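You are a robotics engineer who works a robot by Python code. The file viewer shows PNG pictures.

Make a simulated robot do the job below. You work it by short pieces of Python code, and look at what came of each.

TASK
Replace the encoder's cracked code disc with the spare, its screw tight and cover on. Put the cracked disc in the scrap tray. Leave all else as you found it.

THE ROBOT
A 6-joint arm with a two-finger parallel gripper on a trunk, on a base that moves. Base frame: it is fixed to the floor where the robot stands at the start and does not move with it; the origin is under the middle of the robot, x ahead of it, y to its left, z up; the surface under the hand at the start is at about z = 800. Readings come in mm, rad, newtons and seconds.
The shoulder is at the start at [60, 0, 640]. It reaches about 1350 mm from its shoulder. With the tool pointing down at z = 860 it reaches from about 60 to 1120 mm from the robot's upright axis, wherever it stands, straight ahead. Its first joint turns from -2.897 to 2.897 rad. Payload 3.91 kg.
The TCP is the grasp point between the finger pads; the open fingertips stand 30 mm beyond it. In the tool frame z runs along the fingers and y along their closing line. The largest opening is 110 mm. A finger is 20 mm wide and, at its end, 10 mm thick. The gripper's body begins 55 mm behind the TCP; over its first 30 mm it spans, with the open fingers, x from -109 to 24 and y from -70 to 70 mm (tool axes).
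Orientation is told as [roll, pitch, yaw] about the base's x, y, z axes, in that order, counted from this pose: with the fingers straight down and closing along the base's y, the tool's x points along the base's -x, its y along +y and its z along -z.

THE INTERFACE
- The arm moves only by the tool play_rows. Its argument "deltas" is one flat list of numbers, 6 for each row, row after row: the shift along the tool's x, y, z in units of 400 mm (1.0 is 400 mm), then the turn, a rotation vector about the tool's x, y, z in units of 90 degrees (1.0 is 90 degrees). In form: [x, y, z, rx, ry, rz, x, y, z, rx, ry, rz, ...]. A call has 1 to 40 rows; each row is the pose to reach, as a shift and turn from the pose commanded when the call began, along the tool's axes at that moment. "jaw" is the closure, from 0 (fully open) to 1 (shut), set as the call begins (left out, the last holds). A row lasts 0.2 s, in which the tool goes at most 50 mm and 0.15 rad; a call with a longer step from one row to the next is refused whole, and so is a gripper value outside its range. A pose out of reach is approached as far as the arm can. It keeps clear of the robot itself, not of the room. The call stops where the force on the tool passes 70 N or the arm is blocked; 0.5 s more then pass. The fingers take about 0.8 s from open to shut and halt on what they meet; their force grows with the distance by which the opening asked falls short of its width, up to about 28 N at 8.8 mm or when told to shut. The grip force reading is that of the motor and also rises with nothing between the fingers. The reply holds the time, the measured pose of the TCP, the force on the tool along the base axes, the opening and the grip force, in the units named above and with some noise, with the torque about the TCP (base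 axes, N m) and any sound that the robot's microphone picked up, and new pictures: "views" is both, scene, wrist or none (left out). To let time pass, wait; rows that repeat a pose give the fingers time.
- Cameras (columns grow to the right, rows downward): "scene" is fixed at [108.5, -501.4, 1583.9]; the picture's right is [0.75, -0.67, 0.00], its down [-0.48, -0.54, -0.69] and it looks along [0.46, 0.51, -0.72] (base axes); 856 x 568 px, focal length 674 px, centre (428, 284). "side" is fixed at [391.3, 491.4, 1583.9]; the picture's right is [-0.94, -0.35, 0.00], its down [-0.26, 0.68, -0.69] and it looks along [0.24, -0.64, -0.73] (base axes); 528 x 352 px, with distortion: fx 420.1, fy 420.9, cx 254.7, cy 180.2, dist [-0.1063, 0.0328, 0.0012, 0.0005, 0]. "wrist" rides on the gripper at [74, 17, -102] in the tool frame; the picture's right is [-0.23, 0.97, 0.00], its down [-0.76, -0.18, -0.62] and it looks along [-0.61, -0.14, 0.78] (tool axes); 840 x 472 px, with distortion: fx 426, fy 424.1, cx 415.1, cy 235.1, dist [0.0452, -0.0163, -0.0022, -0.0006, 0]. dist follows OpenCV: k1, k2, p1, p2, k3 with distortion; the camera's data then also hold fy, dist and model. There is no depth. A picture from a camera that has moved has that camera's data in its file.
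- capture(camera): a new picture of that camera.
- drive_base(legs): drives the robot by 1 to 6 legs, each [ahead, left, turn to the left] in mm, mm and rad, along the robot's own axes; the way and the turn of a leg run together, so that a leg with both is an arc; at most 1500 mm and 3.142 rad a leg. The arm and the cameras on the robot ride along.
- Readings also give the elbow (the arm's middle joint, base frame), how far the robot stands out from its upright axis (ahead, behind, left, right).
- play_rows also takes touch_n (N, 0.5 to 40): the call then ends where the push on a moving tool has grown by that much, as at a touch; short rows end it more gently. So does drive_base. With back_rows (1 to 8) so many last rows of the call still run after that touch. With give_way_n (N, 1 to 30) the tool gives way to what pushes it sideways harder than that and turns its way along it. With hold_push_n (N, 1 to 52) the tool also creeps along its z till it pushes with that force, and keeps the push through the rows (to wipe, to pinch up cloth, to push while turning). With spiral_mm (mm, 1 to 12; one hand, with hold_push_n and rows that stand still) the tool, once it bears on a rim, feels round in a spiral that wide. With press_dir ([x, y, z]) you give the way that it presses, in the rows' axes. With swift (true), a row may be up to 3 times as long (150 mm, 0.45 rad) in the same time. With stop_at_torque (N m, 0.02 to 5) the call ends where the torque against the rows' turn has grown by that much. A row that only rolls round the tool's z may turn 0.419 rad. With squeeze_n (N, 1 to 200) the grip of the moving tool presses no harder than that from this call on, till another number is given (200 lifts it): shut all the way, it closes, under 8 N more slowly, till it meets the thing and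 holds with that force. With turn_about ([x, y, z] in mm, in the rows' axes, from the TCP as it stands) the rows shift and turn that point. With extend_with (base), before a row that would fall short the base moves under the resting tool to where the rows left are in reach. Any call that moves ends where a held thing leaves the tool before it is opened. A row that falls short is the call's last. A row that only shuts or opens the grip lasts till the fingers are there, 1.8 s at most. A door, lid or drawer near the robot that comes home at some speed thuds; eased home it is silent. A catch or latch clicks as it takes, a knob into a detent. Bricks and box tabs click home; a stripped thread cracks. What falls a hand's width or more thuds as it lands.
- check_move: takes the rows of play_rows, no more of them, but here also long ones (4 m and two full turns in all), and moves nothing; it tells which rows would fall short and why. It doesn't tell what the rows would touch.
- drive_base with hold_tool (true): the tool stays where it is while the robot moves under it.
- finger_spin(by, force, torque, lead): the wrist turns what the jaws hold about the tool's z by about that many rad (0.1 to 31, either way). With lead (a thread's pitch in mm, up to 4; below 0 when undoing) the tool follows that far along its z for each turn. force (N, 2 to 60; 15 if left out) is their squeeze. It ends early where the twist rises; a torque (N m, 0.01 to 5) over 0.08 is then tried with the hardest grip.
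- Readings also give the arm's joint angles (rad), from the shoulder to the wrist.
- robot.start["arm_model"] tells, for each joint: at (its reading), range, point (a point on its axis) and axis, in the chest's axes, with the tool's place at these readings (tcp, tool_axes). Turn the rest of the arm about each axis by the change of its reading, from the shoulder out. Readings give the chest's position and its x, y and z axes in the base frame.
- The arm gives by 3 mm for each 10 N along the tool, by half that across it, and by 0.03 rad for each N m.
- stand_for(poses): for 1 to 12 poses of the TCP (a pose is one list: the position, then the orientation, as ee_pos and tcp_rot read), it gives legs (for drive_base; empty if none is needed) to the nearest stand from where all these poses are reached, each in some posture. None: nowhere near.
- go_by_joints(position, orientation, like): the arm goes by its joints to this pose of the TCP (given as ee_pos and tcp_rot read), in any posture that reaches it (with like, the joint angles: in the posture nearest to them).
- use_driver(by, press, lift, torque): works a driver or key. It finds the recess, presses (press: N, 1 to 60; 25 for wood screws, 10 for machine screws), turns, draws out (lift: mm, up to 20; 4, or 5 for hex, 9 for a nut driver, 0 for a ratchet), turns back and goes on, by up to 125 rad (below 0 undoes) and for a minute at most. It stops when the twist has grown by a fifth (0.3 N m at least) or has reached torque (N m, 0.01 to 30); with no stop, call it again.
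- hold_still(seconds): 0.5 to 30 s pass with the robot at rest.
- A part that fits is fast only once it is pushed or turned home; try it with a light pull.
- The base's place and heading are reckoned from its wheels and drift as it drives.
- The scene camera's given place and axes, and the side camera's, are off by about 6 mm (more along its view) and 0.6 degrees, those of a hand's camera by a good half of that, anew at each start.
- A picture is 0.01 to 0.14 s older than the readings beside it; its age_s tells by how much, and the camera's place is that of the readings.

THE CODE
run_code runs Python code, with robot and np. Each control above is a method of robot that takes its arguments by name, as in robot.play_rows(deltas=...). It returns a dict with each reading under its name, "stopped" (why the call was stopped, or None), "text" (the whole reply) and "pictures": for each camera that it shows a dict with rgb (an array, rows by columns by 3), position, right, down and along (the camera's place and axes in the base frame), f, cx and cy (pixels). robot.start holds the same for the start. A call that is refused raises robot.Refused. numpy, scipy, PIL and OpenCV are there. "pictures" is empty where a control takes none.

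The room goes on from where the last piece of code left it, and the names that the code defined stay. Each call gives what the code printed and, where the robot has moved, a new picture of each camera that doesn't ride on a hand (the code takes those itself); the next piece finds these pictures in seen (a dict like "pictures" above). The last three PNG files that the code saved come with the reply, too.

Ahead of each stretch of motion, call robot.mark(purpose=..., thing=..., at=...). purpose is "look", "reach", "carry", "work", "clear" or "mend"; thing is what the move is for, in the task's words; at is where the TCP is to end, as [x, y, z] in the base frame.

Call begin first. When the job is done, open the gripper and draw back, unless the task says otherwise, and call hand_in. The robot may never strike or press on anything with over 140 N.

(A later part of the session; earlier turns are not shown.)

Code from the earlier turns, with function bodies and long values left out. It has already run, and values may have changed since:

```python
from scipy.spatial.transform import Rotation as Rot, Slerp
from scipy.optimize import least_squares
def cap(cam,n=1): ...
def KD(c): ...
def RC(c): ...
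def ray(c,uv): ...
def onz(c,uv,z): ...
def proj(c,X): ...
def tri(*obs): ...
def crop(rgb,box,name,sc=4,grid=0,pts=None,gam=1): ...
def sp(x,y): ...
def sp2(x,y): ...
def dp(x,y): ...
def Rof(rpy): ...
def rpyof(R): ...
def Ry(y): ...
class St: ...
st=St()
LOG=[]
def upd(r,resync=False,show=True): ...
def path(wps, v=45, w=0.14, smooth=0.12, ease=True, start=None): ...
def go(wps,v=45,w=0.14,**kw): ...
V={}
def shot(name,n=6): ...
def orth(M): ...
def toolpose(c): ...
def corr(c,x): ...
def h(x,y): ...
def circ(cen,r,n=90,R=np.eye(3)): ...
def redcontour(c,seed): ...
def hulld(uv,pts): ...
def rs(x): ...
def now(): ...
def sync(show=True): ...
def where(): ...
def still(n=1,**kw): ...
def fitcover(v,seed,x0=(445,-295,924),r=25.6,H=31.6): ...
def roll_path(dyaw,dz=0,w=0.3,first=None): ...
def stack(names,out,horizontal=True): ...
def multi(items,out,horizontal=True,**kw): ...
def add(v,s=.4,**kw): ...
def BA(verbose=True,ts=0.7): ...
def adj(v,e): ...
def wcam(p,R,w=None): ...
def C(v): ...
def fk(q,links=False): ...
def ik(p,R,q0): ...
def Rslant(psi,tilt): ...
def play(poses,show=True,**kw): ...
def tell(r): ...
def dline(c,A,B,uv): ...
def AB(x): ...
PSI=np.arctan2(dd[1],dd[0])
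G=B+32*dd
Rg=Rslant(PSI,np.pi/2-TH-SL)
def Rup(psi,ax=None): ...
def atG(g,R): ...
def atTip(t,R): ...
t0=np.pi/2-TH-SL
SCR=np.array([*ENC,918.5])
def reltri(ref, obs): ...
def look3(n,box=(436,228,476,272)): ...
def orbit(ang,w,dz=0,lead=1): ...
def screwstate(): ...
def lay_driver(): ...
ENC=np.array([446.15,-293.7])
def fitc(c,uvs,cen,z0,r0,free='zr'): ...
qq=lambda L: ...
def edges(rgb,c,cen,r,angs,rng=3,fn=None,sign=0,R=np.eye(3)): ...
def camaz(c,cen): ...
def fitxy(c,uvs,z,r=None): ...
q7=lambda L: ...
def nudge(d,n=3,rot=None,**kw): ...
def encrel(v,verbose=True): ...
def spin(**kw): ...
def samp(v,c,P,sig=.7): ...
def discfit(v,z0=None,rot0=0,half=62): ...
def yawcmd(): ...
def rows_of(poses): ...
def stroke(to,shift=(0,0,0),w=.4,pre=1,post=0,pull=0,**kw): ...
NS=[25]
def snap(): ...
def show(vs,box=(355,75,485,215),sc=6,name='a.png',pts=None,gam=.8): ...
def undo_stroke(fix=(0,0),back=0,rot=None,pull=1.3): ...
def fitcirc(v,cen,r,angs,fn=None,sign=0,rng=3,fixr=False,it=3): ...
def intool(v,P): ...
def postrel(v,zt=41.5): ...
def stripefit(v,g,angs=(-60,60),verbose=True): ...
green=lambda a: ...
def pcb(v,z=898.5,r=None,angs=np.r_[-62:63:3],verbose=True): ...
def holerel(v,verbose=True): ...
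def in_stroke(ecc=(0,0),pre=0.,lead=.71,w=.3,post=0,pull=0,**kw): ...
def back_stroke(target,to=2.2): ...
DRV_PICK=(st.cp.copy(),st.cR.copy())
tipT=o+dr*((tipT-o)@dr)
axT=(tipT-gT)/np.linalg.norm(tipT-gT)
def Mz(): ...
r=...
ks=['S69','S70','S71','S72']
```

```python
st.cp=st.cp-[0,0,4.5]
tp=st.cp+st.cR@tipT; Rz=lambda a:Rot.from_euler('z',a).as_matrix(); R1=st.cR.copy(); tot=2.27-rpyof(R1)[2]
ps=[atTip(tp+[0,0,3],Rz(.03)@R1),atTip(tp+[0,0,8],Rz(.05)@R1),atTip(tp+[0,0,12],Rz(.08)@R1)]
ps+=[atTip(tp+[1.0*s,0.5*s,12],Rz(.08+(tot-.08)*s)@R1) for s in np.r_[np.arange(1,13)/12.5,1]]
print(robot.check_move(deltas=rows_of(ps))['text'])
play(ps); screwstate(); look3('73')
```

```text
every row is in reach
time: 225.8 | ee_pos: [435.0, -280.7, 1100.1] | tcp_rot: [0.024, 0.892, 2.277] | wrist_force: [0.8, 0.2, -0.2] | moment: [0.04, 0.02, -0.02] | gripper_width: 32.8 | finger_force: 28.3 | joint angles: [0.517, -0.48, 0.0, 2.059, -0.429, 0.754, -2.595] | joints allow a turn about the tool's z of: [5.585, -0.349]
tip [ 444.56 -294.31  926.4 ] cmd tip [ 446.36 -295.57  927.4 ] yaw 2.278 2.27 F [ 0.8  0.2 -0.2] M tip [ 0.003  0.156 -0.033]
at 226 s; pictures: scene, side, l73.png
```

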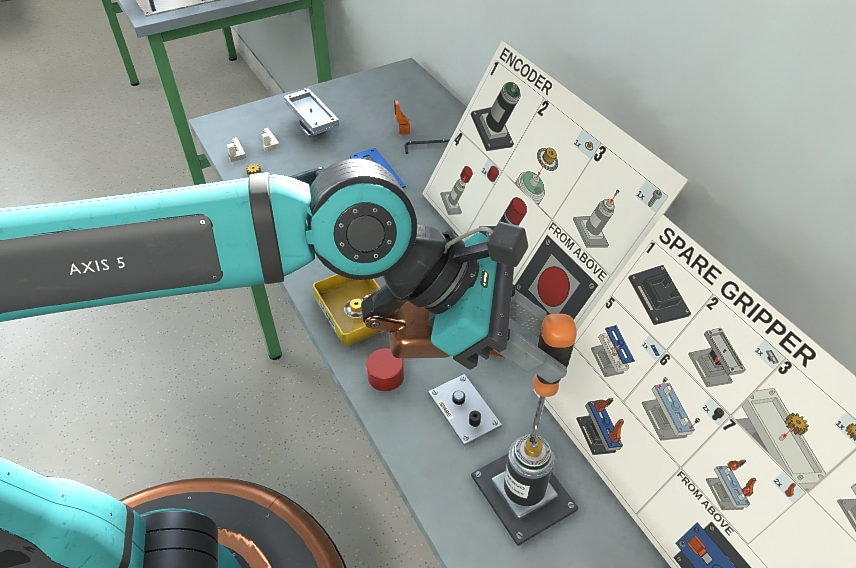

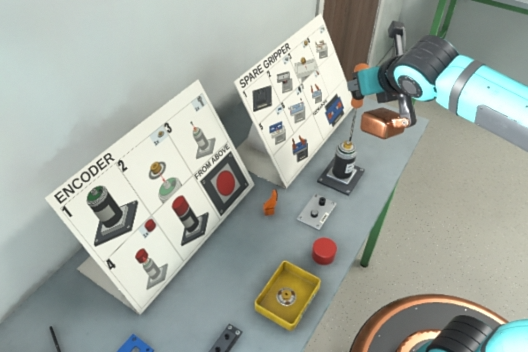

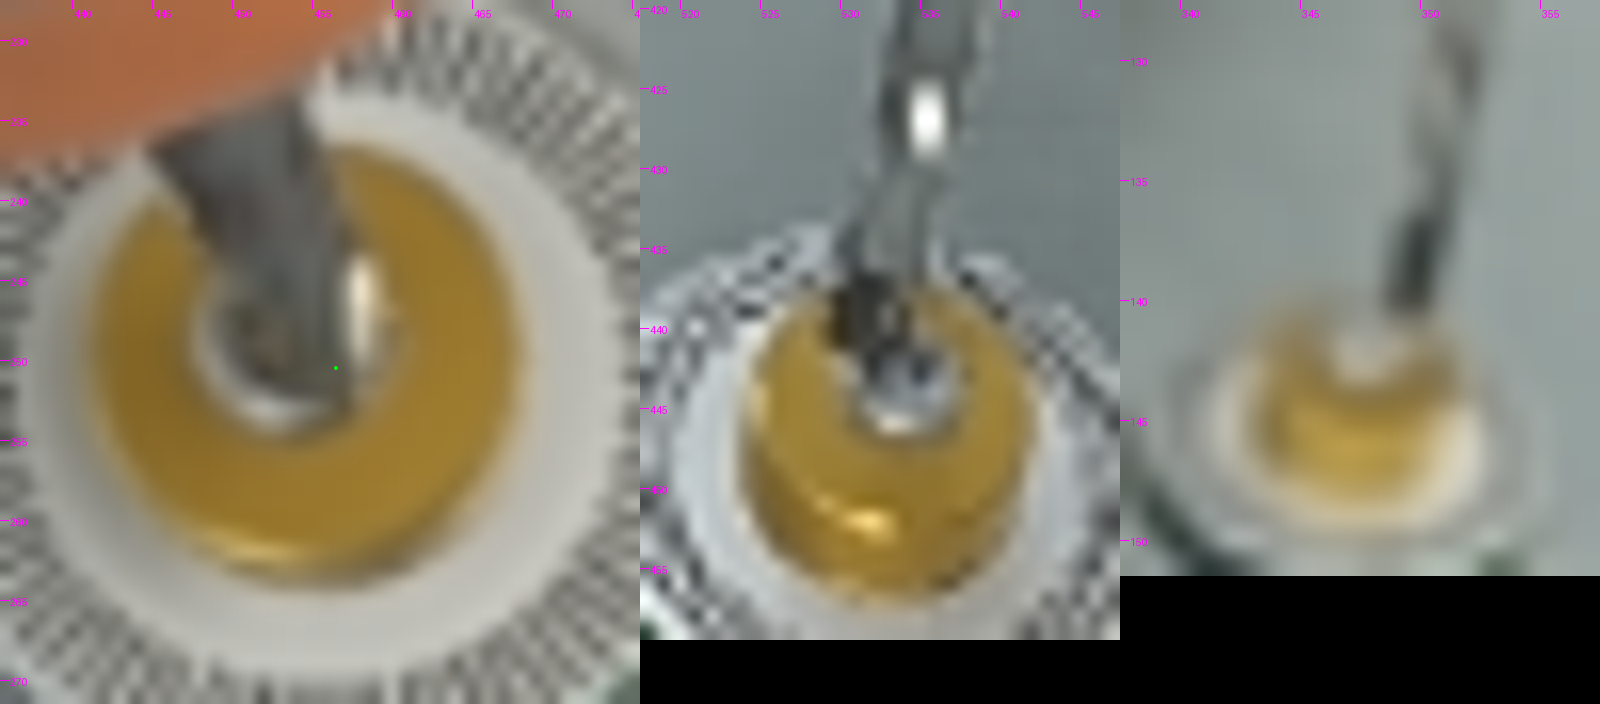

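```python
d,r=reltri(SCR,[(C('v73'),(453.6,248.4),(456.6,250.8),1.5),(C('S73'),(533.7,442.4),(531.3,441.8),1),(C('D73'),(347.6,141.2),(349.3,140.6),.7)]); print(d,r)
go([(st.cp-np.array([d[0],d[1],0])*0.8-[0,0,max(0,d[2]-2.5)],st.cR)],v=3); screwstate(); look3('74')
```

```text
[-3.326  0.881  3.985] [ 0.034  0.082  0.17  -0.013 -0.113 -0.065]
time: 226.6 | ee_pos: [438.4, -282.2, 1098.0] | tcp_rot: [0.026, 0.892, 2.279] | wrist_force: [0.1, 0.8, -1.1] | moment: [0.02, 0.0, -0.02] | gripper_width: 32.8 | finger_force: 27.9 | joint angles: [0.515, -0.473, 0.0, 2.058, -0.435, 0.75, -2.59] | joints allow a turn about the tool's z of: [5.585, -0.349]
tip [ 448.15 -296.01  925.79] cmd tip [ 449.03 -296.27  925.91] yaw 2.277 2.27 F [ 0.1  0.8 -1.1] M tip [-0.133  0.007 -0.029]
at 227 s; pictures: scene, side, l74.png
```

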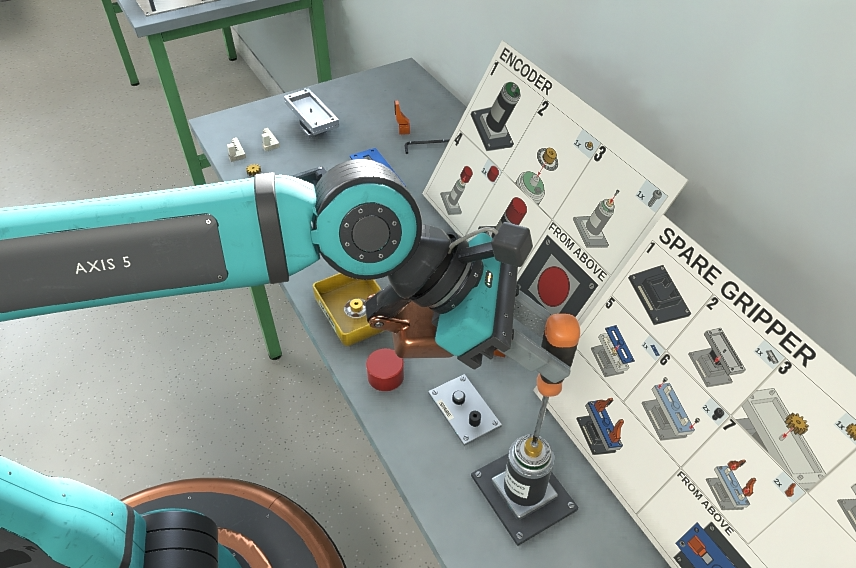

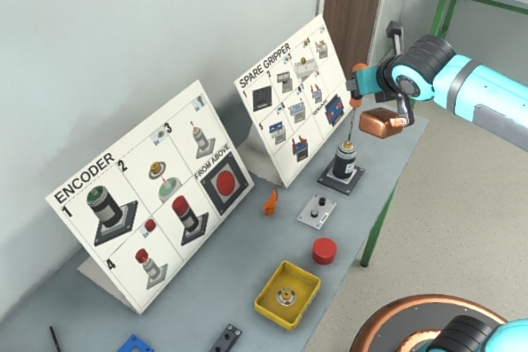

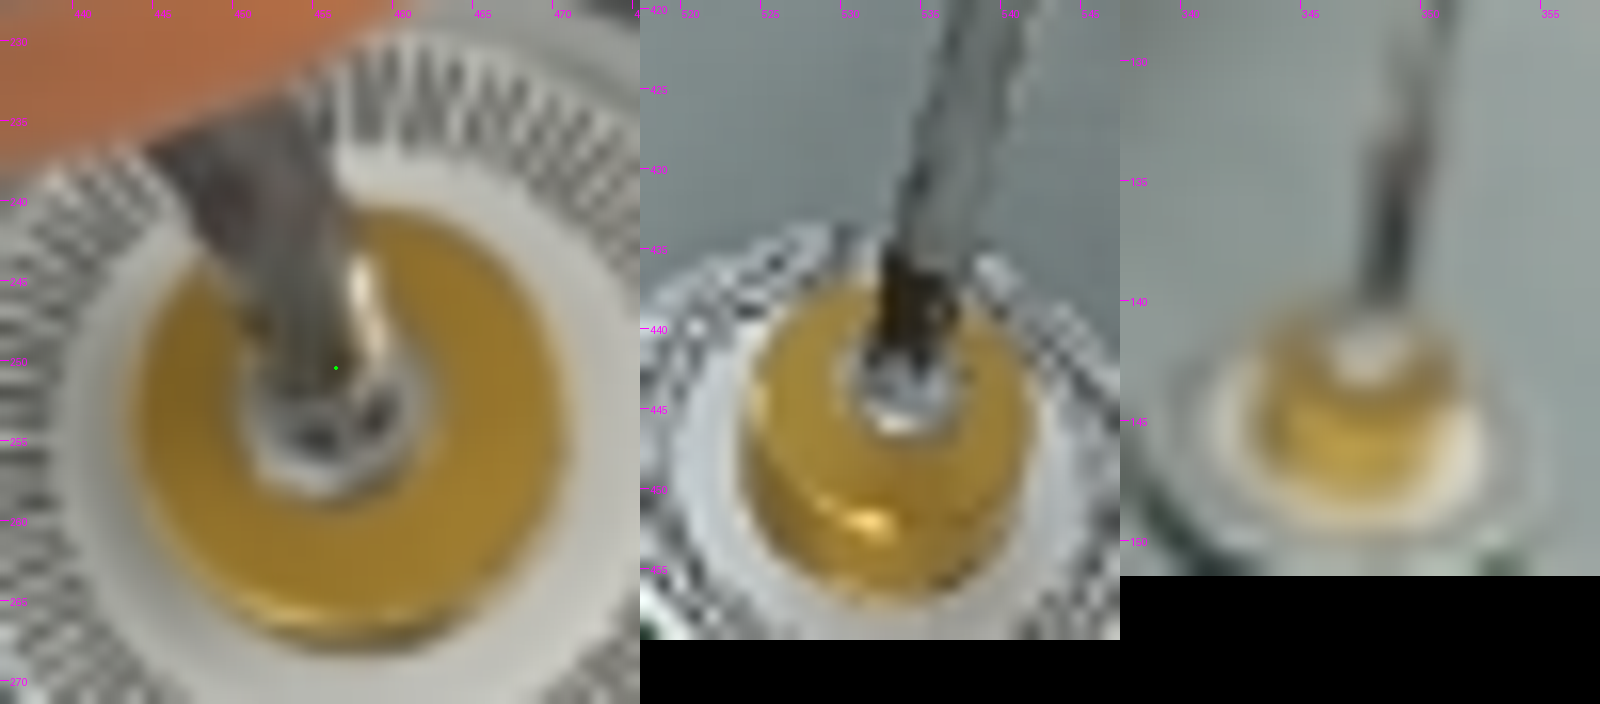

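```python
d,r=reltri(SCR,[(C('v74'),(456.3,252.7),(456.6,250.8),1.5),(C('S74'),(533.7,442.4),(534.3,441.8),1),(C('D74'),(347.6,141.2),(348.3,140.4),.7)]); print(d,r)
b=st.cp-np.array([d[0],d[1],0])*0.5
r=play([(b-[0,0,z],st.cR) for z in(1,2,3,4,5,6,7,8,9,10)],touch_n=5); screwstate(); ZT=st.cp[2]
if r['stopped'] and (st.cp+st.cR@tipT)[2]<922:
    r=play(orbit(-0.29,0.03,lead=5),hold_push_n=18,press_dir=[float(x) for x in axT],stop_at_torque=0.45); screwstate()
look3('75')
```

```text
[ 0.093 -0.986  2.503] [ 0.087  0.185  0.369 -0.027 -0.347 -0.17 ]
time: 229.2 | ee_pos: [439.5, -280.3, 1091.8] | tcp_rot: [0.021, 0.891, 2.276] | wrist_force: [0.2, -0.2, 0.0] | moment: [-0.01, -0.08, 0.0] | gripper_width: 32.8 | finger_force: 27.8 | joint angles: [0.515, -0.475, 0.0, 2.07, -0.44, 0.738, -2.58] | joints allow a turn about the tool's z of: [5.585, -0.349] | stopped in row 10: the force on the tool changed by as much as was asked; the commanded pose now lies on the row's line, as far along as the tool got
tip [ 448.69 -295.43  917.96] cmd tip [ 448.98 -295.78  918.06] yaw 2.273 2.27 F [ 0.2 -0.2  0. ] M tip [ 0.024 -0.046 -0.001]
time: 233.4 | ee_pos: [442.2, -276.4, 1091.6] | tcp_rot: [0.025, 0.906, 1.999] | wrist_force: [-0.4, -1.6, 17.4] | moment: [-0.34, 0.03, 0.31] | gripper_width: 32.8 | finger_force: 27.1 | joint angles: [0.38, -0.429, 0.0, 2.047, -0.761, 0.953, -2.094] | joints allow a turn about the tool's z of: [5.061, -0.873]
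tip [ 447.16 -294.55  919.03] cmd tip [ 448.98 -295.78  918.06] yaw 2.0 1.98 F [-0.4 -1.6 17.4] M tip [0.265 0.06  0.327]
at 233 s; pictures: scene, side, l75.png
```

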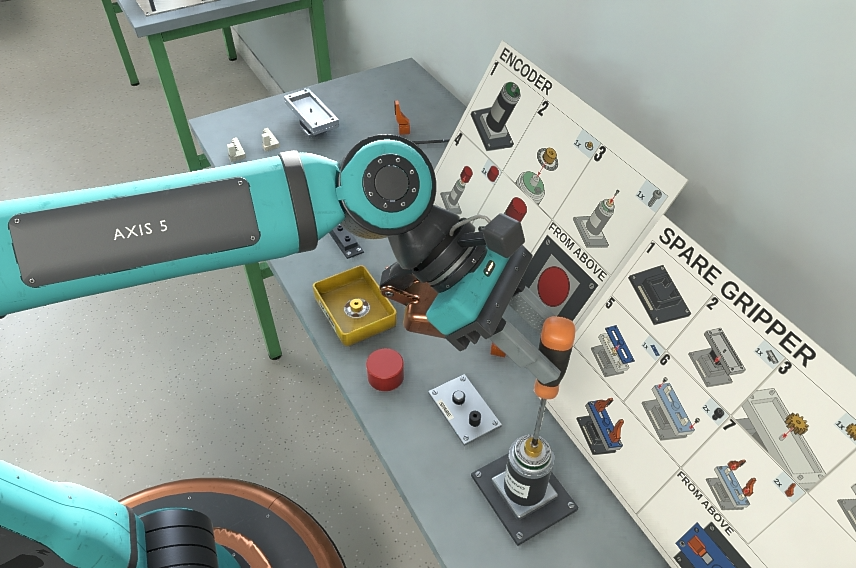

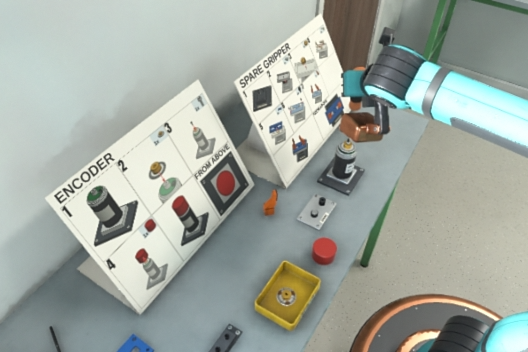

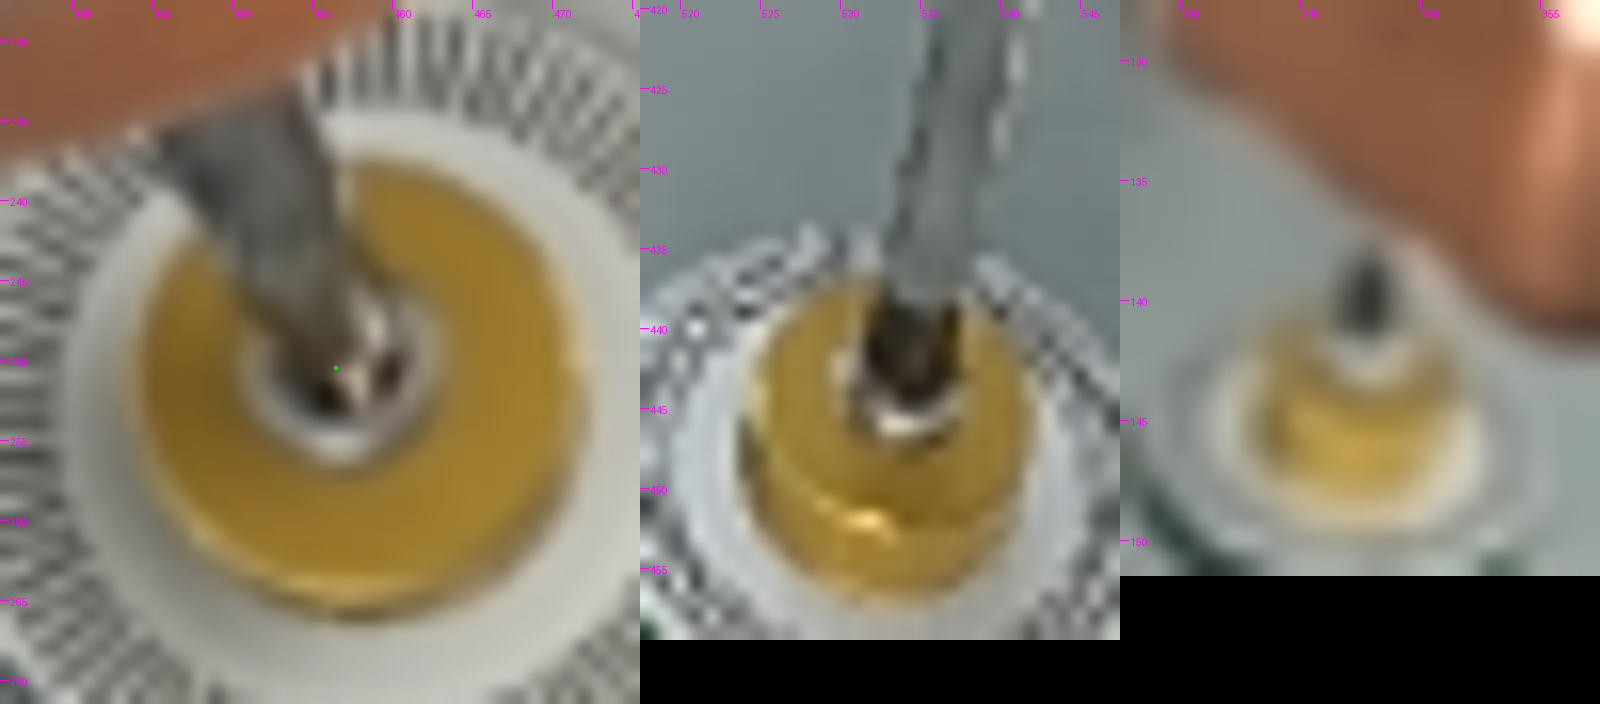

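```python
r=play(orbit(-0.08,0.03,lead=0),hold_push_n=18,press_dir=[float(x) for x in axT]); screwstate()
if Mz()>.28 and not r.get('heard'):
    st.cp=st.cp-[0,0,5]
    tp=st.cp+st.cR@tipT; R1=st.cR.copy()
    robot.mark(purpose='carry',thing="screwdriver",at=[float(x) for x in DRV_PICK[0]])
    ps=[atTip(tp+[0,0,3],Rz(.03)@R1),atTip(tp+[0,0,9],Rz(.05)@R1),atTip(tp+[0,0,20],Rz(.05)@R1)]
    ps+=path([atG([470,-235,1105],Rslant(PSI+.4,t0-1.35)),atG([500,-165,1085],Rslant(PSI+.1,t0-1.05)),atG([540,-60,995],Rslant(PSI,t0-.52)),atG(G+[0,0,50],Rg),(DRV_PICK[0]+[0,0,10],Rg)],v=40,w=.13,start=ps[-1])
    print(np.array([p+R@tipT for p,R in ps]).round().tolist()); print(robot.check_move(deltas=rows_of(ps))['text'])
    play(ps); p,R=where(); st.cp=st.cp+[0,0,(p-st.cp)[2]]; h_=st.cp[2]-833
    play([(st.cp-[0,0,z],st.cR) for z in(h_*.4,h_-3.5,h_-2,h_-1,h_,h_+1,h_+2,h_+3)],touch_n=2.5); where(); shot('v76'); NS[0]=76
    V['S76']=cap('scene',12); multi([(V[k]['rgb'],(503,425,560,482),12) for k in('S4','S76')],'b.png',grid=10)
```

```text
time: 234.4 | ee_pos: [443.4, -275.4, 1091.9] | tcp_rot: [0.022, 0.91, 1.923] | wrist_force: [-0.6, 0.5, 18.8] | moment: [-0.33, 0.06, 0.4] | gripper_width: 32.8 | finger_force: 27.5 | joint angles: [0.354, -0.414, 0.0, 2.039, -0.808, 1.016, -2.002] | joints allow a turn about the tool's z of: [4.887, -0.873]
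tip [ 446.92 -295.24  918.16] cmd tip [ 448.98 -295.78  918.06] yaw 1.92 1.9 F [-0.6  0.5 18.8] M tip [-0.041  0.054  0.409]
[[449.0, -296.0, 916.0], [449.0, -296.0, 922.0], [449.0, -296.0, 933.0], [451.0, -287.0, 935.0], [456.0, -270.0, 938.0], [461.0, -253.0, 941.0], [467.0, -236.0, 944.0], [473.0, -218.0, 947.0], [485.0, -192.0, 947.0], [502.0, -161.0, 945.0], [519.0, -130.0, 943.0], [537.0, -99.0, 939.0], [557.0, -63.0, 930.0], [576.0, -27.0, 921.0], [594.0, 7.0, 913.0], [612.0, 38.0, 907.0], [625.0, 61.0, 895.0], [635.0, 79.0, 882.0], [644.0, 95.0, 869.0], [651.0, 108.0, 857.0], [654.0, 114.0, 831.0], [654.0, 114.0, 812.0]]
every row is in reach
time: 239.3 | ee_pos: [557.3, -26.1, 840.3] | tcp_rot: [0.008, -0.597, 0.949] | wrist_force: [0.2, 0.4, -1.1] | moment: [-0.02, -0.02, 0.01] | gripper_width: 32.8 | finger_force: 27.5 | joint angles: [0.276, -0.175, 0.0, 2.243, 0.695, 0.981, -1.599] | joints allow a turn about the tool's z of: [4.538, -1.396]
pose [557.28 -26.81 840.87] [0.0106, -0.5974, 0.9471]  off cmd [ 1.82 -2.53 -1.89] [ 0.3 10.6 -3.8]
time: 241.4 | ee_pos: [554.4, -25.0, 833.4] | tcp_rot: [0.008, -0.599, 0.949] | wrist_force: [-2.2, -0.2, 0.5] | moment: [0.0, -0.01, -0.03] | gripper_width: 32.8 | finger_force: 28.2 | joint angles: [0.272, -0.173, 0.0, 2.255, 0.702, 0.967, -1.606] | joints allow a turn about the tool's z of: [4.538, -1.396] | stopped in row 8: the force on the tool changed by as much as was asked; the commanded pose now lies on the row's line, as far along as the tool got
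pose [554.62 -24.12 833.93] [0.0105, -0.5995, 0.9475]  off cmd [-0.84  0.16 -0.02] [ 1.9  9.2 -3.6]
at 241 s; pictures: scene, side, v76.png, b.png
```

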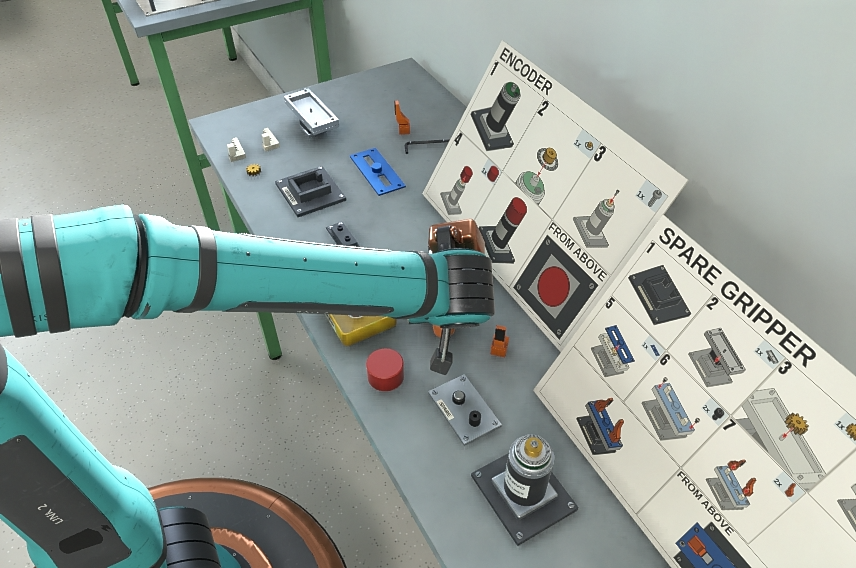

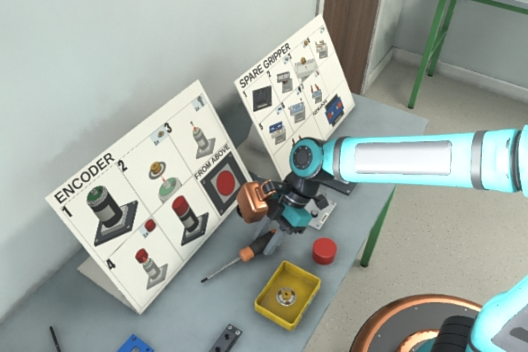

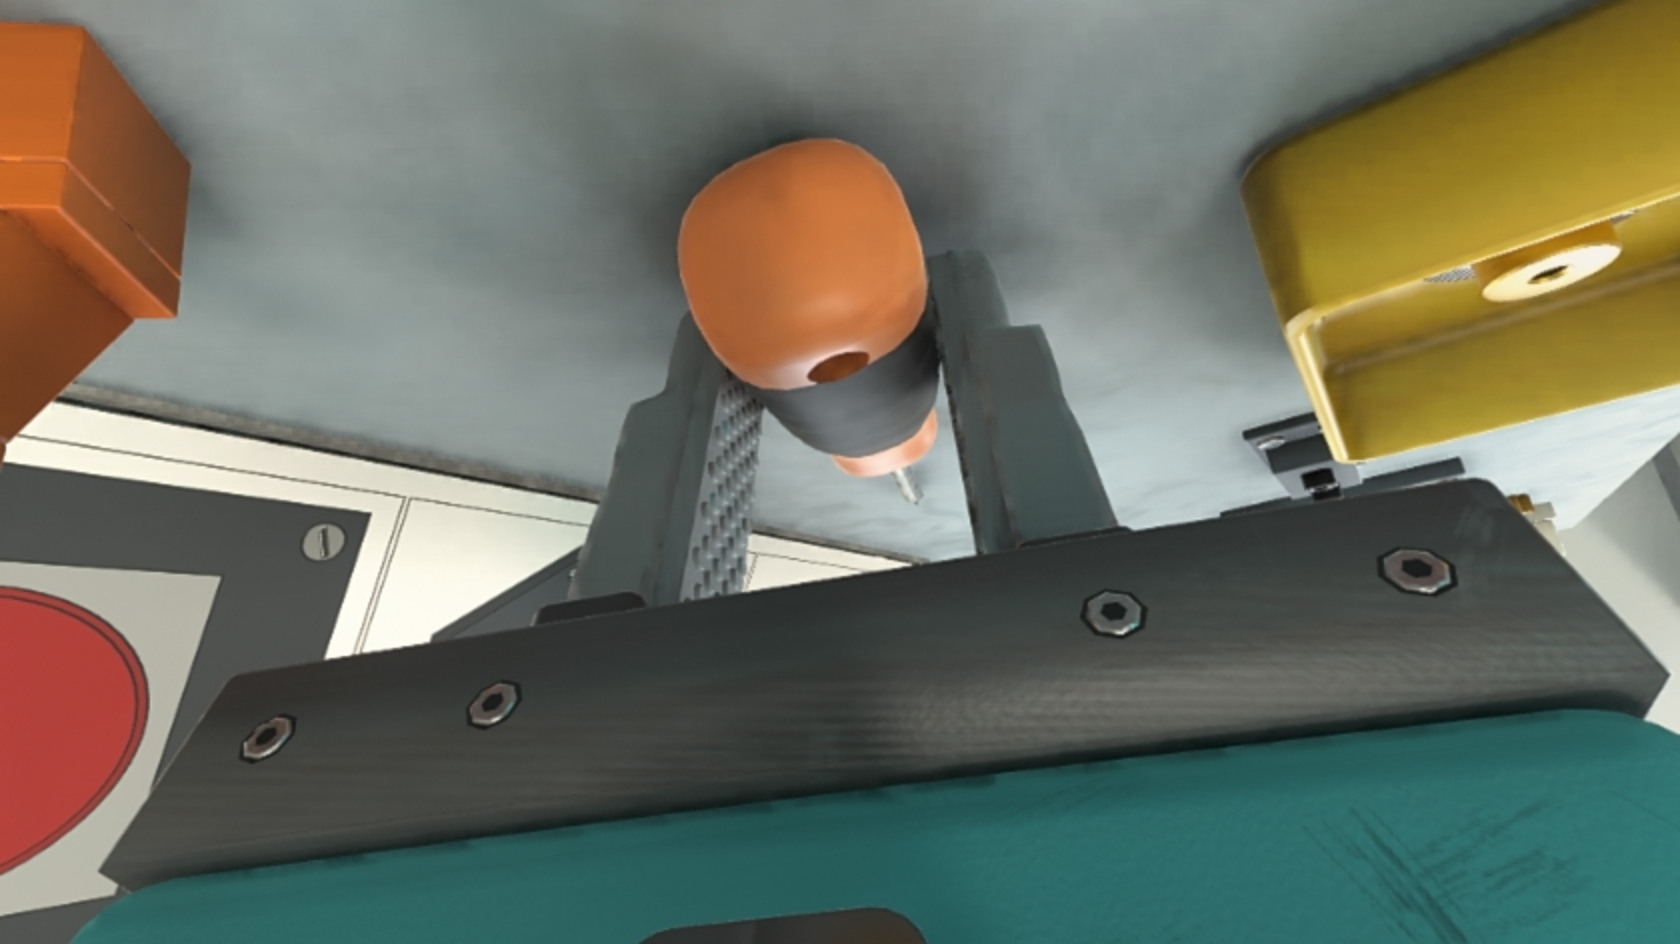

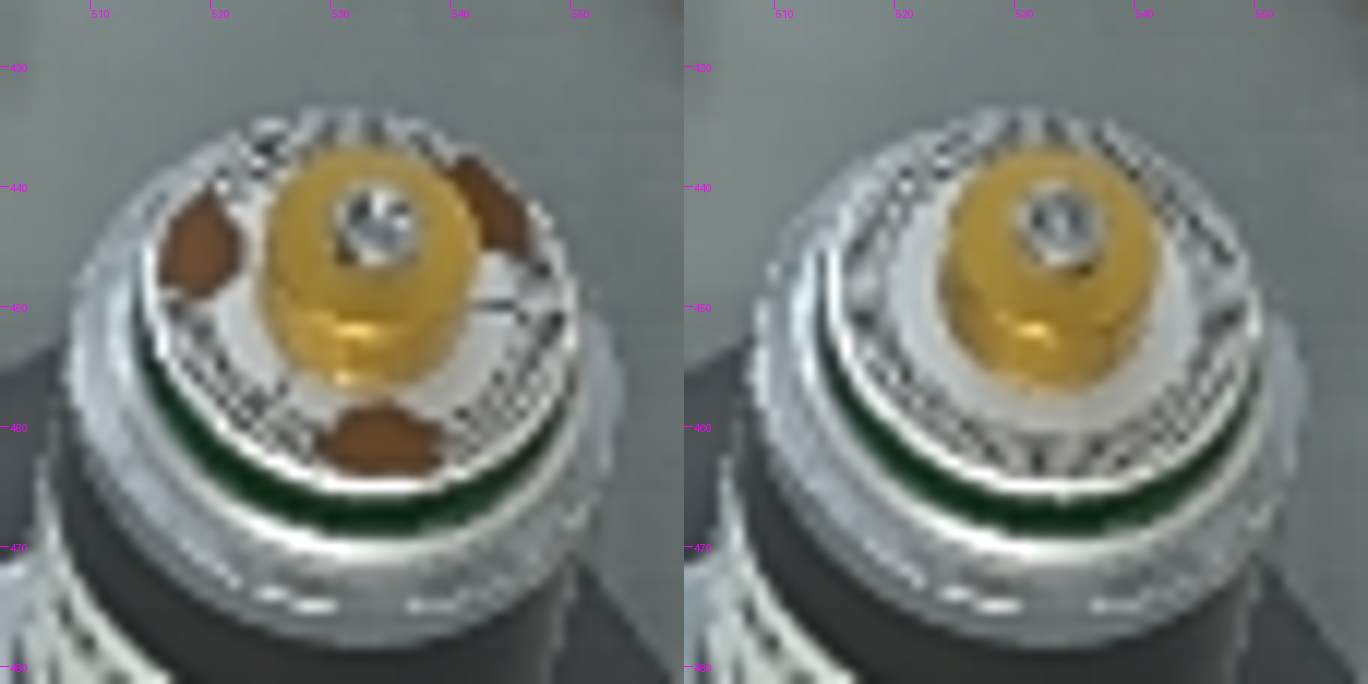

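```python
robot.mark(purpose='clear',thing="screwdriver",at=[float(x) for x in st.cp+[0,0,55]])
still(1,jaw=1-68/110)
CV=np.array([430.0,-43.6])
robot.mark(purpose='reach',thing="encoder's cover",at=[*CV,838])
go([(st.cp+[0,0,58],Rg),([470,-42,915],Rslant(.5,.15)),([CV[0]+2,CV[1],890],Ry(.2)),([*CV,870],Ry(.2))],v=40); p,R=where(); a=snap()
def fitcover(v,seed,x0,r=25.6,H=31.6):
    c=dict(V[v]); im=c['rgb'].copy(); im[:,:330]=0; im[:,512:]=0; f=im.astype(float); im[(f[...,1]-f[...,2])>22]=0; c['rgb']=im; k=redcontour(c,seed)
    def rs(x):
        X=np.r_[circ([x[0],x[1],x[2]],r-1),circ([x[0],x[1],x[2]-1],r),circ([x[0],x[1],x[2]-H],r)]
        return hulld(proj(C(v),X),k)
    s=least_squares(rs,x0,loss='soft_l1',f_scale=.3); print(v,s.x.round(2),np.median(np.abs(s.fun)).round(2),'tool',intool(v,s.x).round(2)); return s.x
fitcover('v5',(420,190),[446,-293.7,924]); fitcover('v8',(420,190),[430,-43.6,830.5]); cv=fitcover(a,(420,150),[430,-43.6,830.5]); show([a],box=(300,30,540,270),sc=3)
```

```text
time: 241.9 | ee_pos: [554.5, -23.2, 833.0] | tcp_rot: [0.009, -0.597, 0.949] | wrist_force: [0.1, -0.3, -0.2] | mean force: [-0.02, -0.42, 0.62] | moment: [-0.03, -0.02, -0.02] | gripper_width: 67.8 | finger_force: 0.0 | joint angles: [0.271, -0.173, 0.0, 2.255, 0.702, 0.967, -1.604] | joints allow a turn about the tool's z of: [4.538, -1.396]
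time: 244.4 | ee_pos: [428.5, -43.8, 870.6] | tcp_rot: [-0.004, 0.004, 0.198] | wrist_force: [0.7, -0.1, -0.2] | moment: [0.01, 0.0, 0.01] | gripper_width: 67.8 | finger_force: 0.0 | joint angles: [0.115, -0.354, 0.0, 2.258, -0.003, 1.239, -0.311] | joints allow a turn about the tool's z of: [3.316, -2.618]
pose [427.82 -43.65 871.58] [-0.0033, 0.0023, 0.1959]  off cmd [-2.18 -0.05  1.58] [-3.7  1.6 -4.1]
v5 [ 446.69 -294.45  923.27] 0.25 tool [-0.81 -0.27  8.41]
v8 [430.78 -43.63 830.13] 0.39 tool [-0.83 -0.3   8.07]
v77 [430.05 -42.65 831.39] 0.18 tool [-2.47  0.68 40.19]
at 244 s; pictures: scene, side, a.png
```

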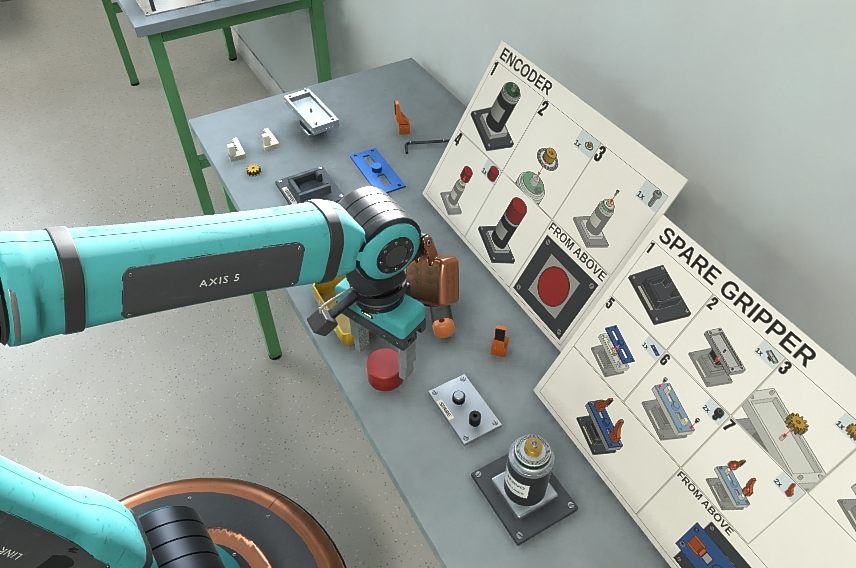

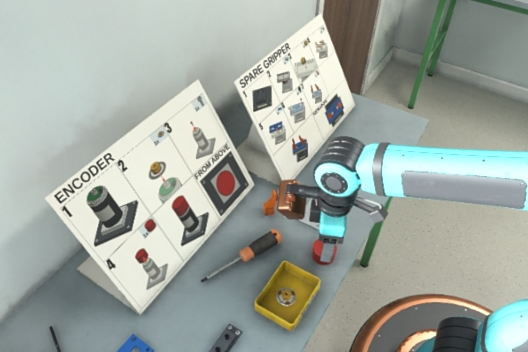

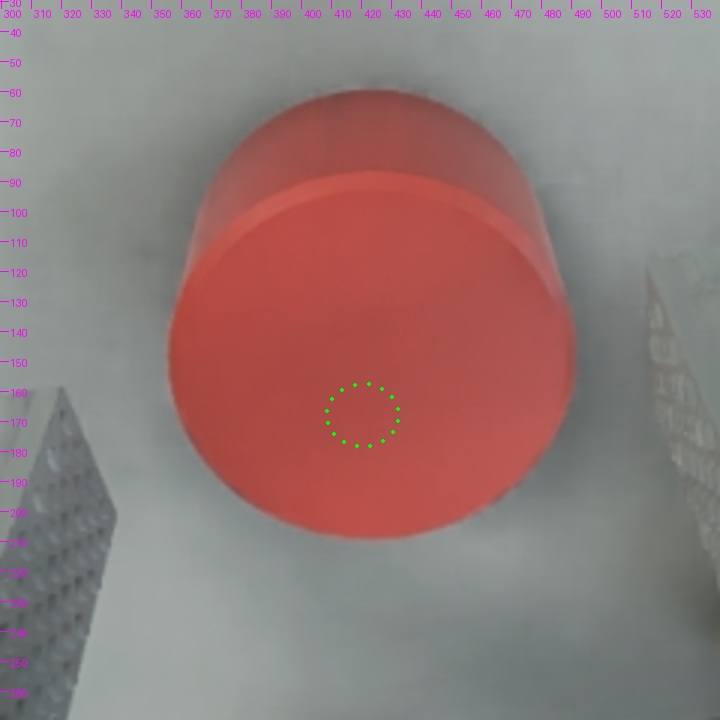

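```python
go([(st.cp+[.9,.7,-32.3],Rot.from_rotvec([.002,-.001,0]).as_matrix()@st.cR)],v=12); where()
still(1,jaw=1.0); a=snap(); fitcover(a,(420,190),[430,-43.6,830.5]); RCOV=now()[1]; print(rpyof(RCOV))
robot.mark(purpose='carry',thing="encoder's cover",at=[*ENC,931])
Rc=st.cR.copy()
go([(st.cp+[0,0,55],Rc),([441,-200,982],Rc),([ENC[0],ENC[1]+4,984],Rc),([ENC[0],ENC[1],964],Rc)],v=40); where(); b=snap(); fitcover(b,(420,190),[*ENC,958]); encrel(b); encrel('v5'); encrel('v4'); encrel('v6'); show(['v6',b],box=(320,20,520,270),sc=4)
```

```text
time: 245.5 | ee_pos: [430.3, -40.9, 837.5] | tcp_rot: [-0.004, 0.004, 0.2] | wrist_force: [-0.3, -0.3, 0.1] | moment: [-0.02, 0.0, 0.03] | gripper_width: 67.8 | finger_force: 0.1 | joint angles: [0.11, -0.333, 0.0, 2.304, -0.003, 1.173, -0.307] | joints allow a turn about the tool's z of: [3.316, -2.618]
pose [429.51 -42.03 838.02] [-0.0036, 0.0046, 0.1973]  off cmd [-1.39  0.87  0.32] [-6.5  4.8 -2.7]
time: 246.7 | ee_pos: [430.2, -42.8, 839.6] | tcp_rot: [0.003, 0.0, 0.201] | wrist_force: [0.0, -0.2, 0.2] | mean force: [0.34, 0.1, 0.27] | moment: [-0.02, 0.0, 0.02] | gripper_width: 50.6 | finger_force: 28.1 | joint angles: [0.117, -0.333, 0.0, 2.304, 0.003, 1.169, -0.316] | joints allow a turn about the tool's z of: [3.316, -2.618]
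v78 [431.61 -43.5  829.63] 0.44 tool [-0.38 -0.16  9.14]
[ 0.003 -0.002  0.2  ]
time: 249.2 | ee_pos: [448.9, -295.0, 963.7] | tcp_rot: [0.0, 0.004, 0.201] | wrist_force: [0.4, -0.1, -1.0] | moment: [-0.01, 0.02, -0.03] | gripper_width: 50.6 | finger_force: 28.3 | joint angles: [0.649, -0.18, 0.0, 1.944, -0.002, 1.377, -0.848] | joints allow a turn about the tool's z of: [3.84, -2.094]
pose [ 449.38 -295.6   963.39] [0.0006, 0.004, 0.1971]  off cmd [ 3.23 -1.9  -0.61] [-2.2  5.  -2.9]
v79 [ 449.27 -295.87  955.01] 0.84 tool [ 0.13 -0.25  8.39]
v79 enc [ 446.97 -294.07] 0.32  enc - fingertip axis [-2.29  1.54]
v5 enc [ 446.47 -293.95] 0.04  enc - fingertip axis [ 0.3  -0.09]
v4 enc [ 445.86 -293.32] 0.04  enc - fingertip axis [-0.29 -0.16]
v6 enc [ 446.34 -294.47] 0.36  enc - fingertip axis [-0.54 -1.2 ]
at 249 s; pictures: scene, side, a.png
```

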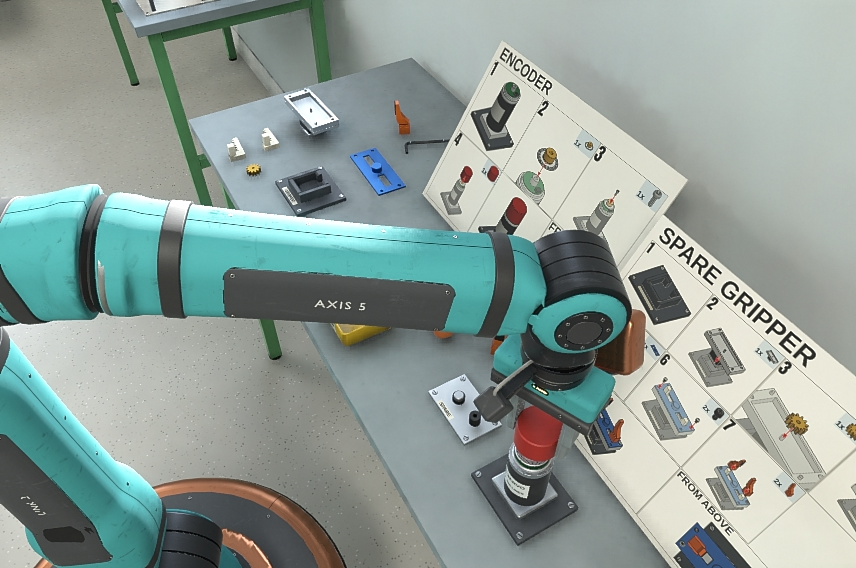

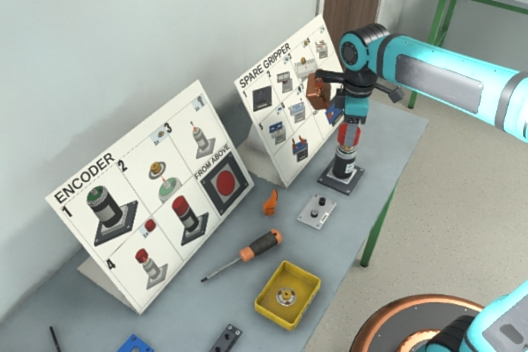

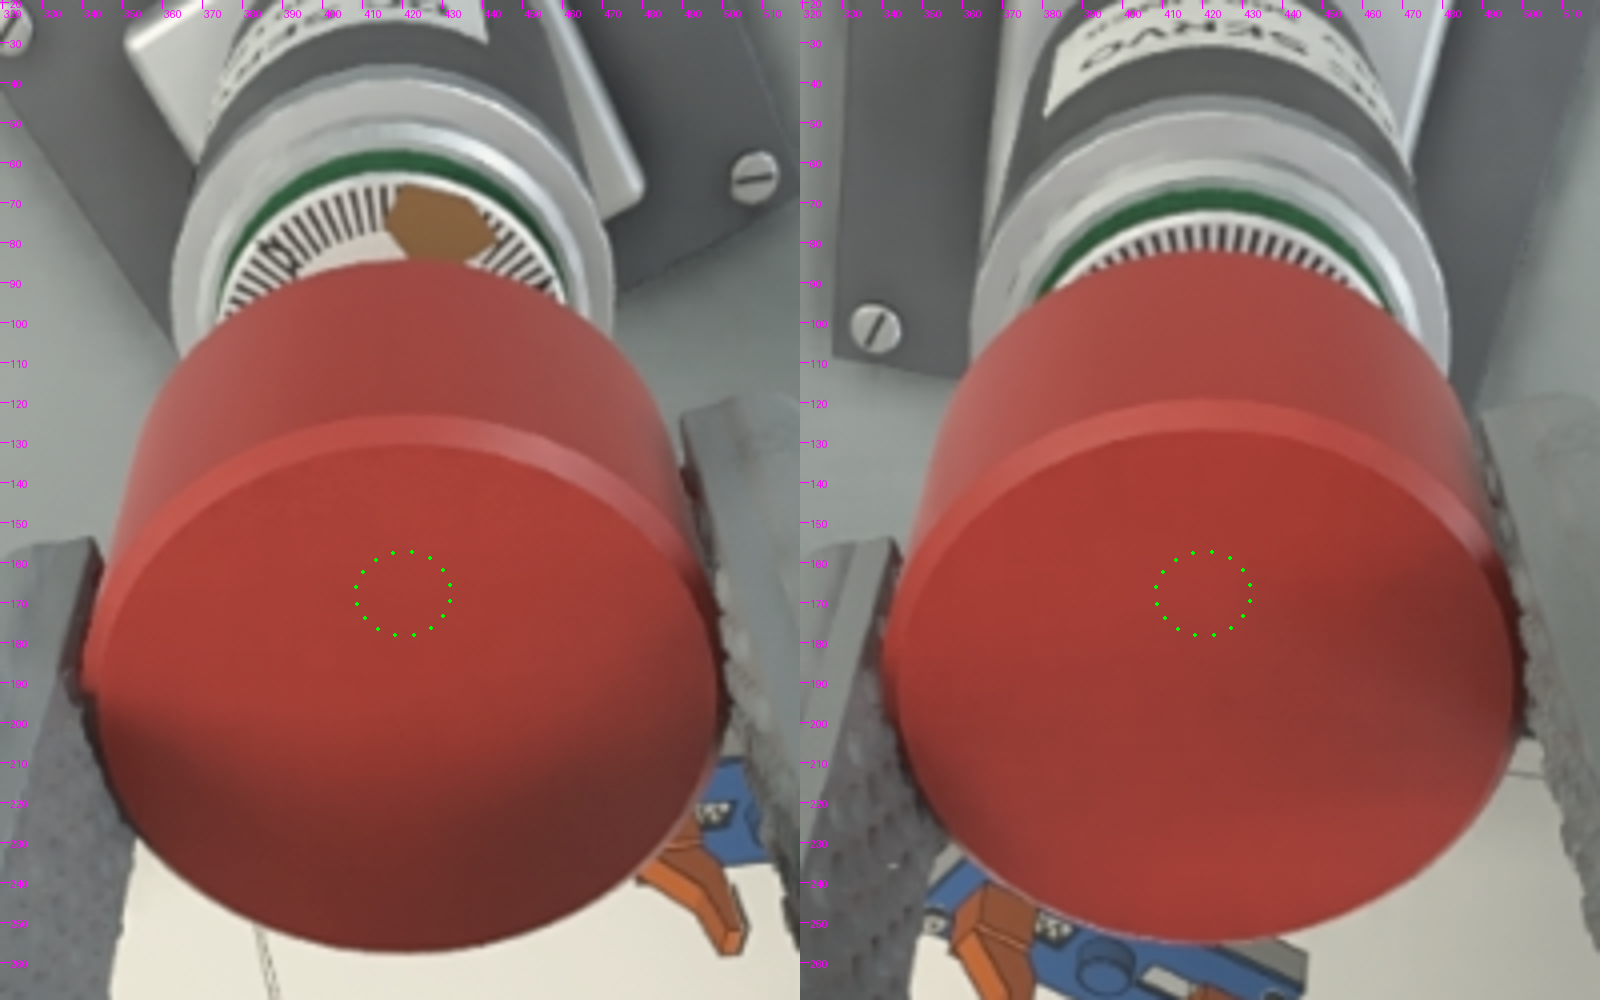

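```python
Rc=Rot.from_rotvec([.001,-.003,0]).as_matrix()@st.cR
go([(st.cp+[-1.3,.9,-6],Rc),(st.cp+[-1.3,.9,-21],Rc)],v=6); where(); b=snap(); encrel(b); show([b],box=(320,20,520,200),sc=5)
```

```text
time: 250.7 | ee_pos: [445.2, -295.3, 942.5] | tcp_rot: [0.0, 0.004, 0.201] | wrist_force: [0.7, 0.4, 0.3] | moment: [0.02, -0.02, 0.0] | gripper_width: 50.6 | finger_force: 27.7 | joint angles: [0.653, -0.18, 0.0, 1.984, -0.002, 1.337, -0.85] | joints allow a turn about the tool's z of: [3.84, -2.094]
pose [ 444.91 -293.36  943.03] [0.0022, 0.0044, 0.1984]  off cmd [ 0.06 -0.56  0.03] [-1.8  8.8 -1.6]
v80 enc [ 445.83 -293.23] 0.03  enc - fingertip axis [1.06 0.09]
at 251 s; pictures: scene, side, a.png
```

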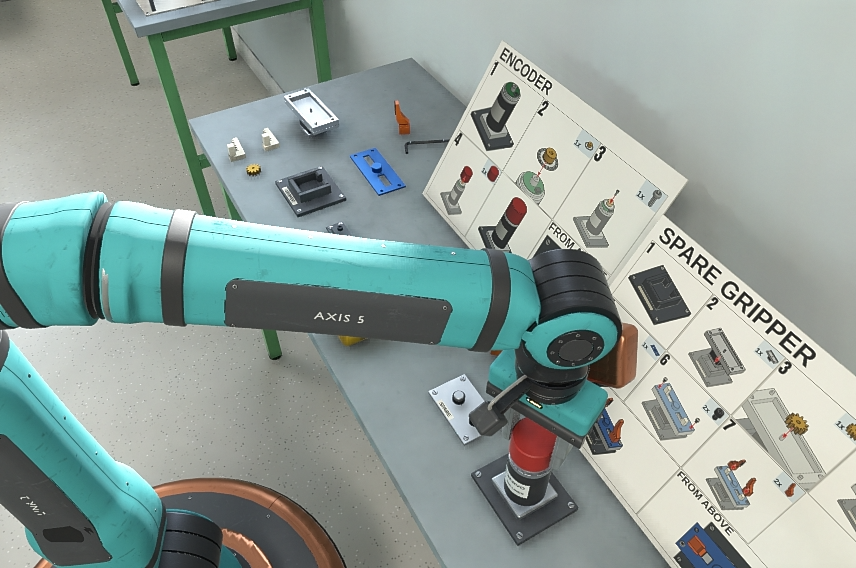

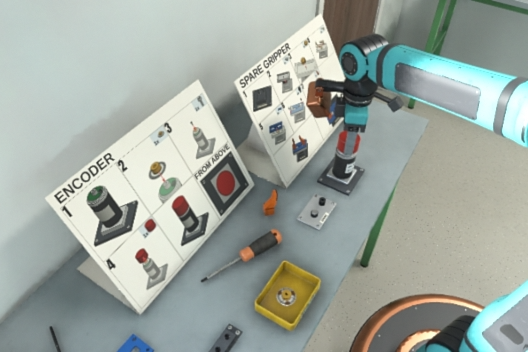

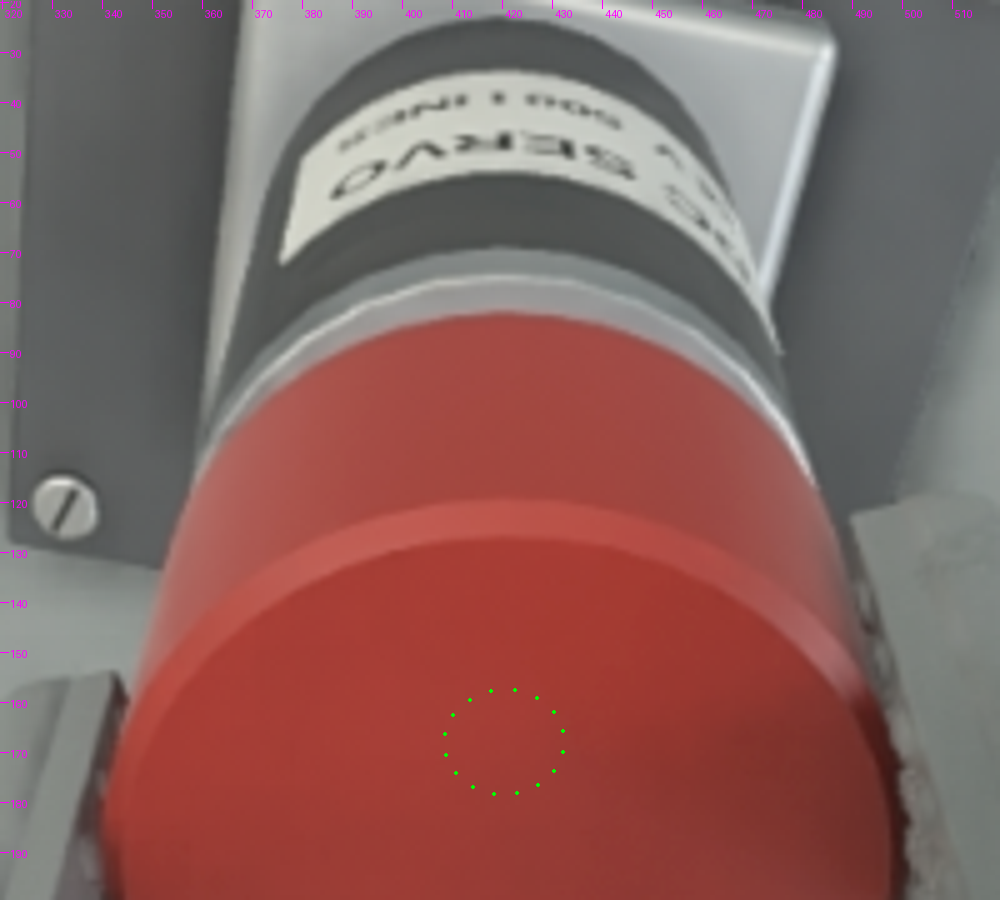

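```python
robot.mark(purpose='work',thing="encoder's cover",at=[*ENC,931])
b=st.cp+[.9,0,0]
r=play([(b-[0,0,z],st.cR) for z in(1,2.5,4,5.5,7,8.5,10,12,14,16,18,20,21)],touch_n=32); where(); a=snap(); encrel(a); show(['v5',a],box=(330,40,510,160),sc=5)
```

```text
time: 253.5 | ee_pos: [445.5, -294.0, 932.4] | tcp_rot: [-0.003, 0.001, 0.201] | wrist_force: [6.3, -6.8, 25.4] | moment: [-0.01, 0.11, 0.01] | gripper_width: 50.6 | finger_force: 28.5 | joint angles: [0.649, -0.175, 0.0, 2.0, -0.003, 1.314, -0.846] | joints allow a turn about the tool's z of: [3.84, -2.094] | heard: snap
pose [ 446.22 -293.82  933.05] [-0.0038, 0.0015, 0.1981]  off cmd [ 0.47 -1.02 11.05] [-7.1  4.8 -1.9]
v81 enc [ 446.19 -293.93] 0.05  enc - fingertip axis [-0.    0.02]
at 253 s; pictures: scene, side, a.png
```

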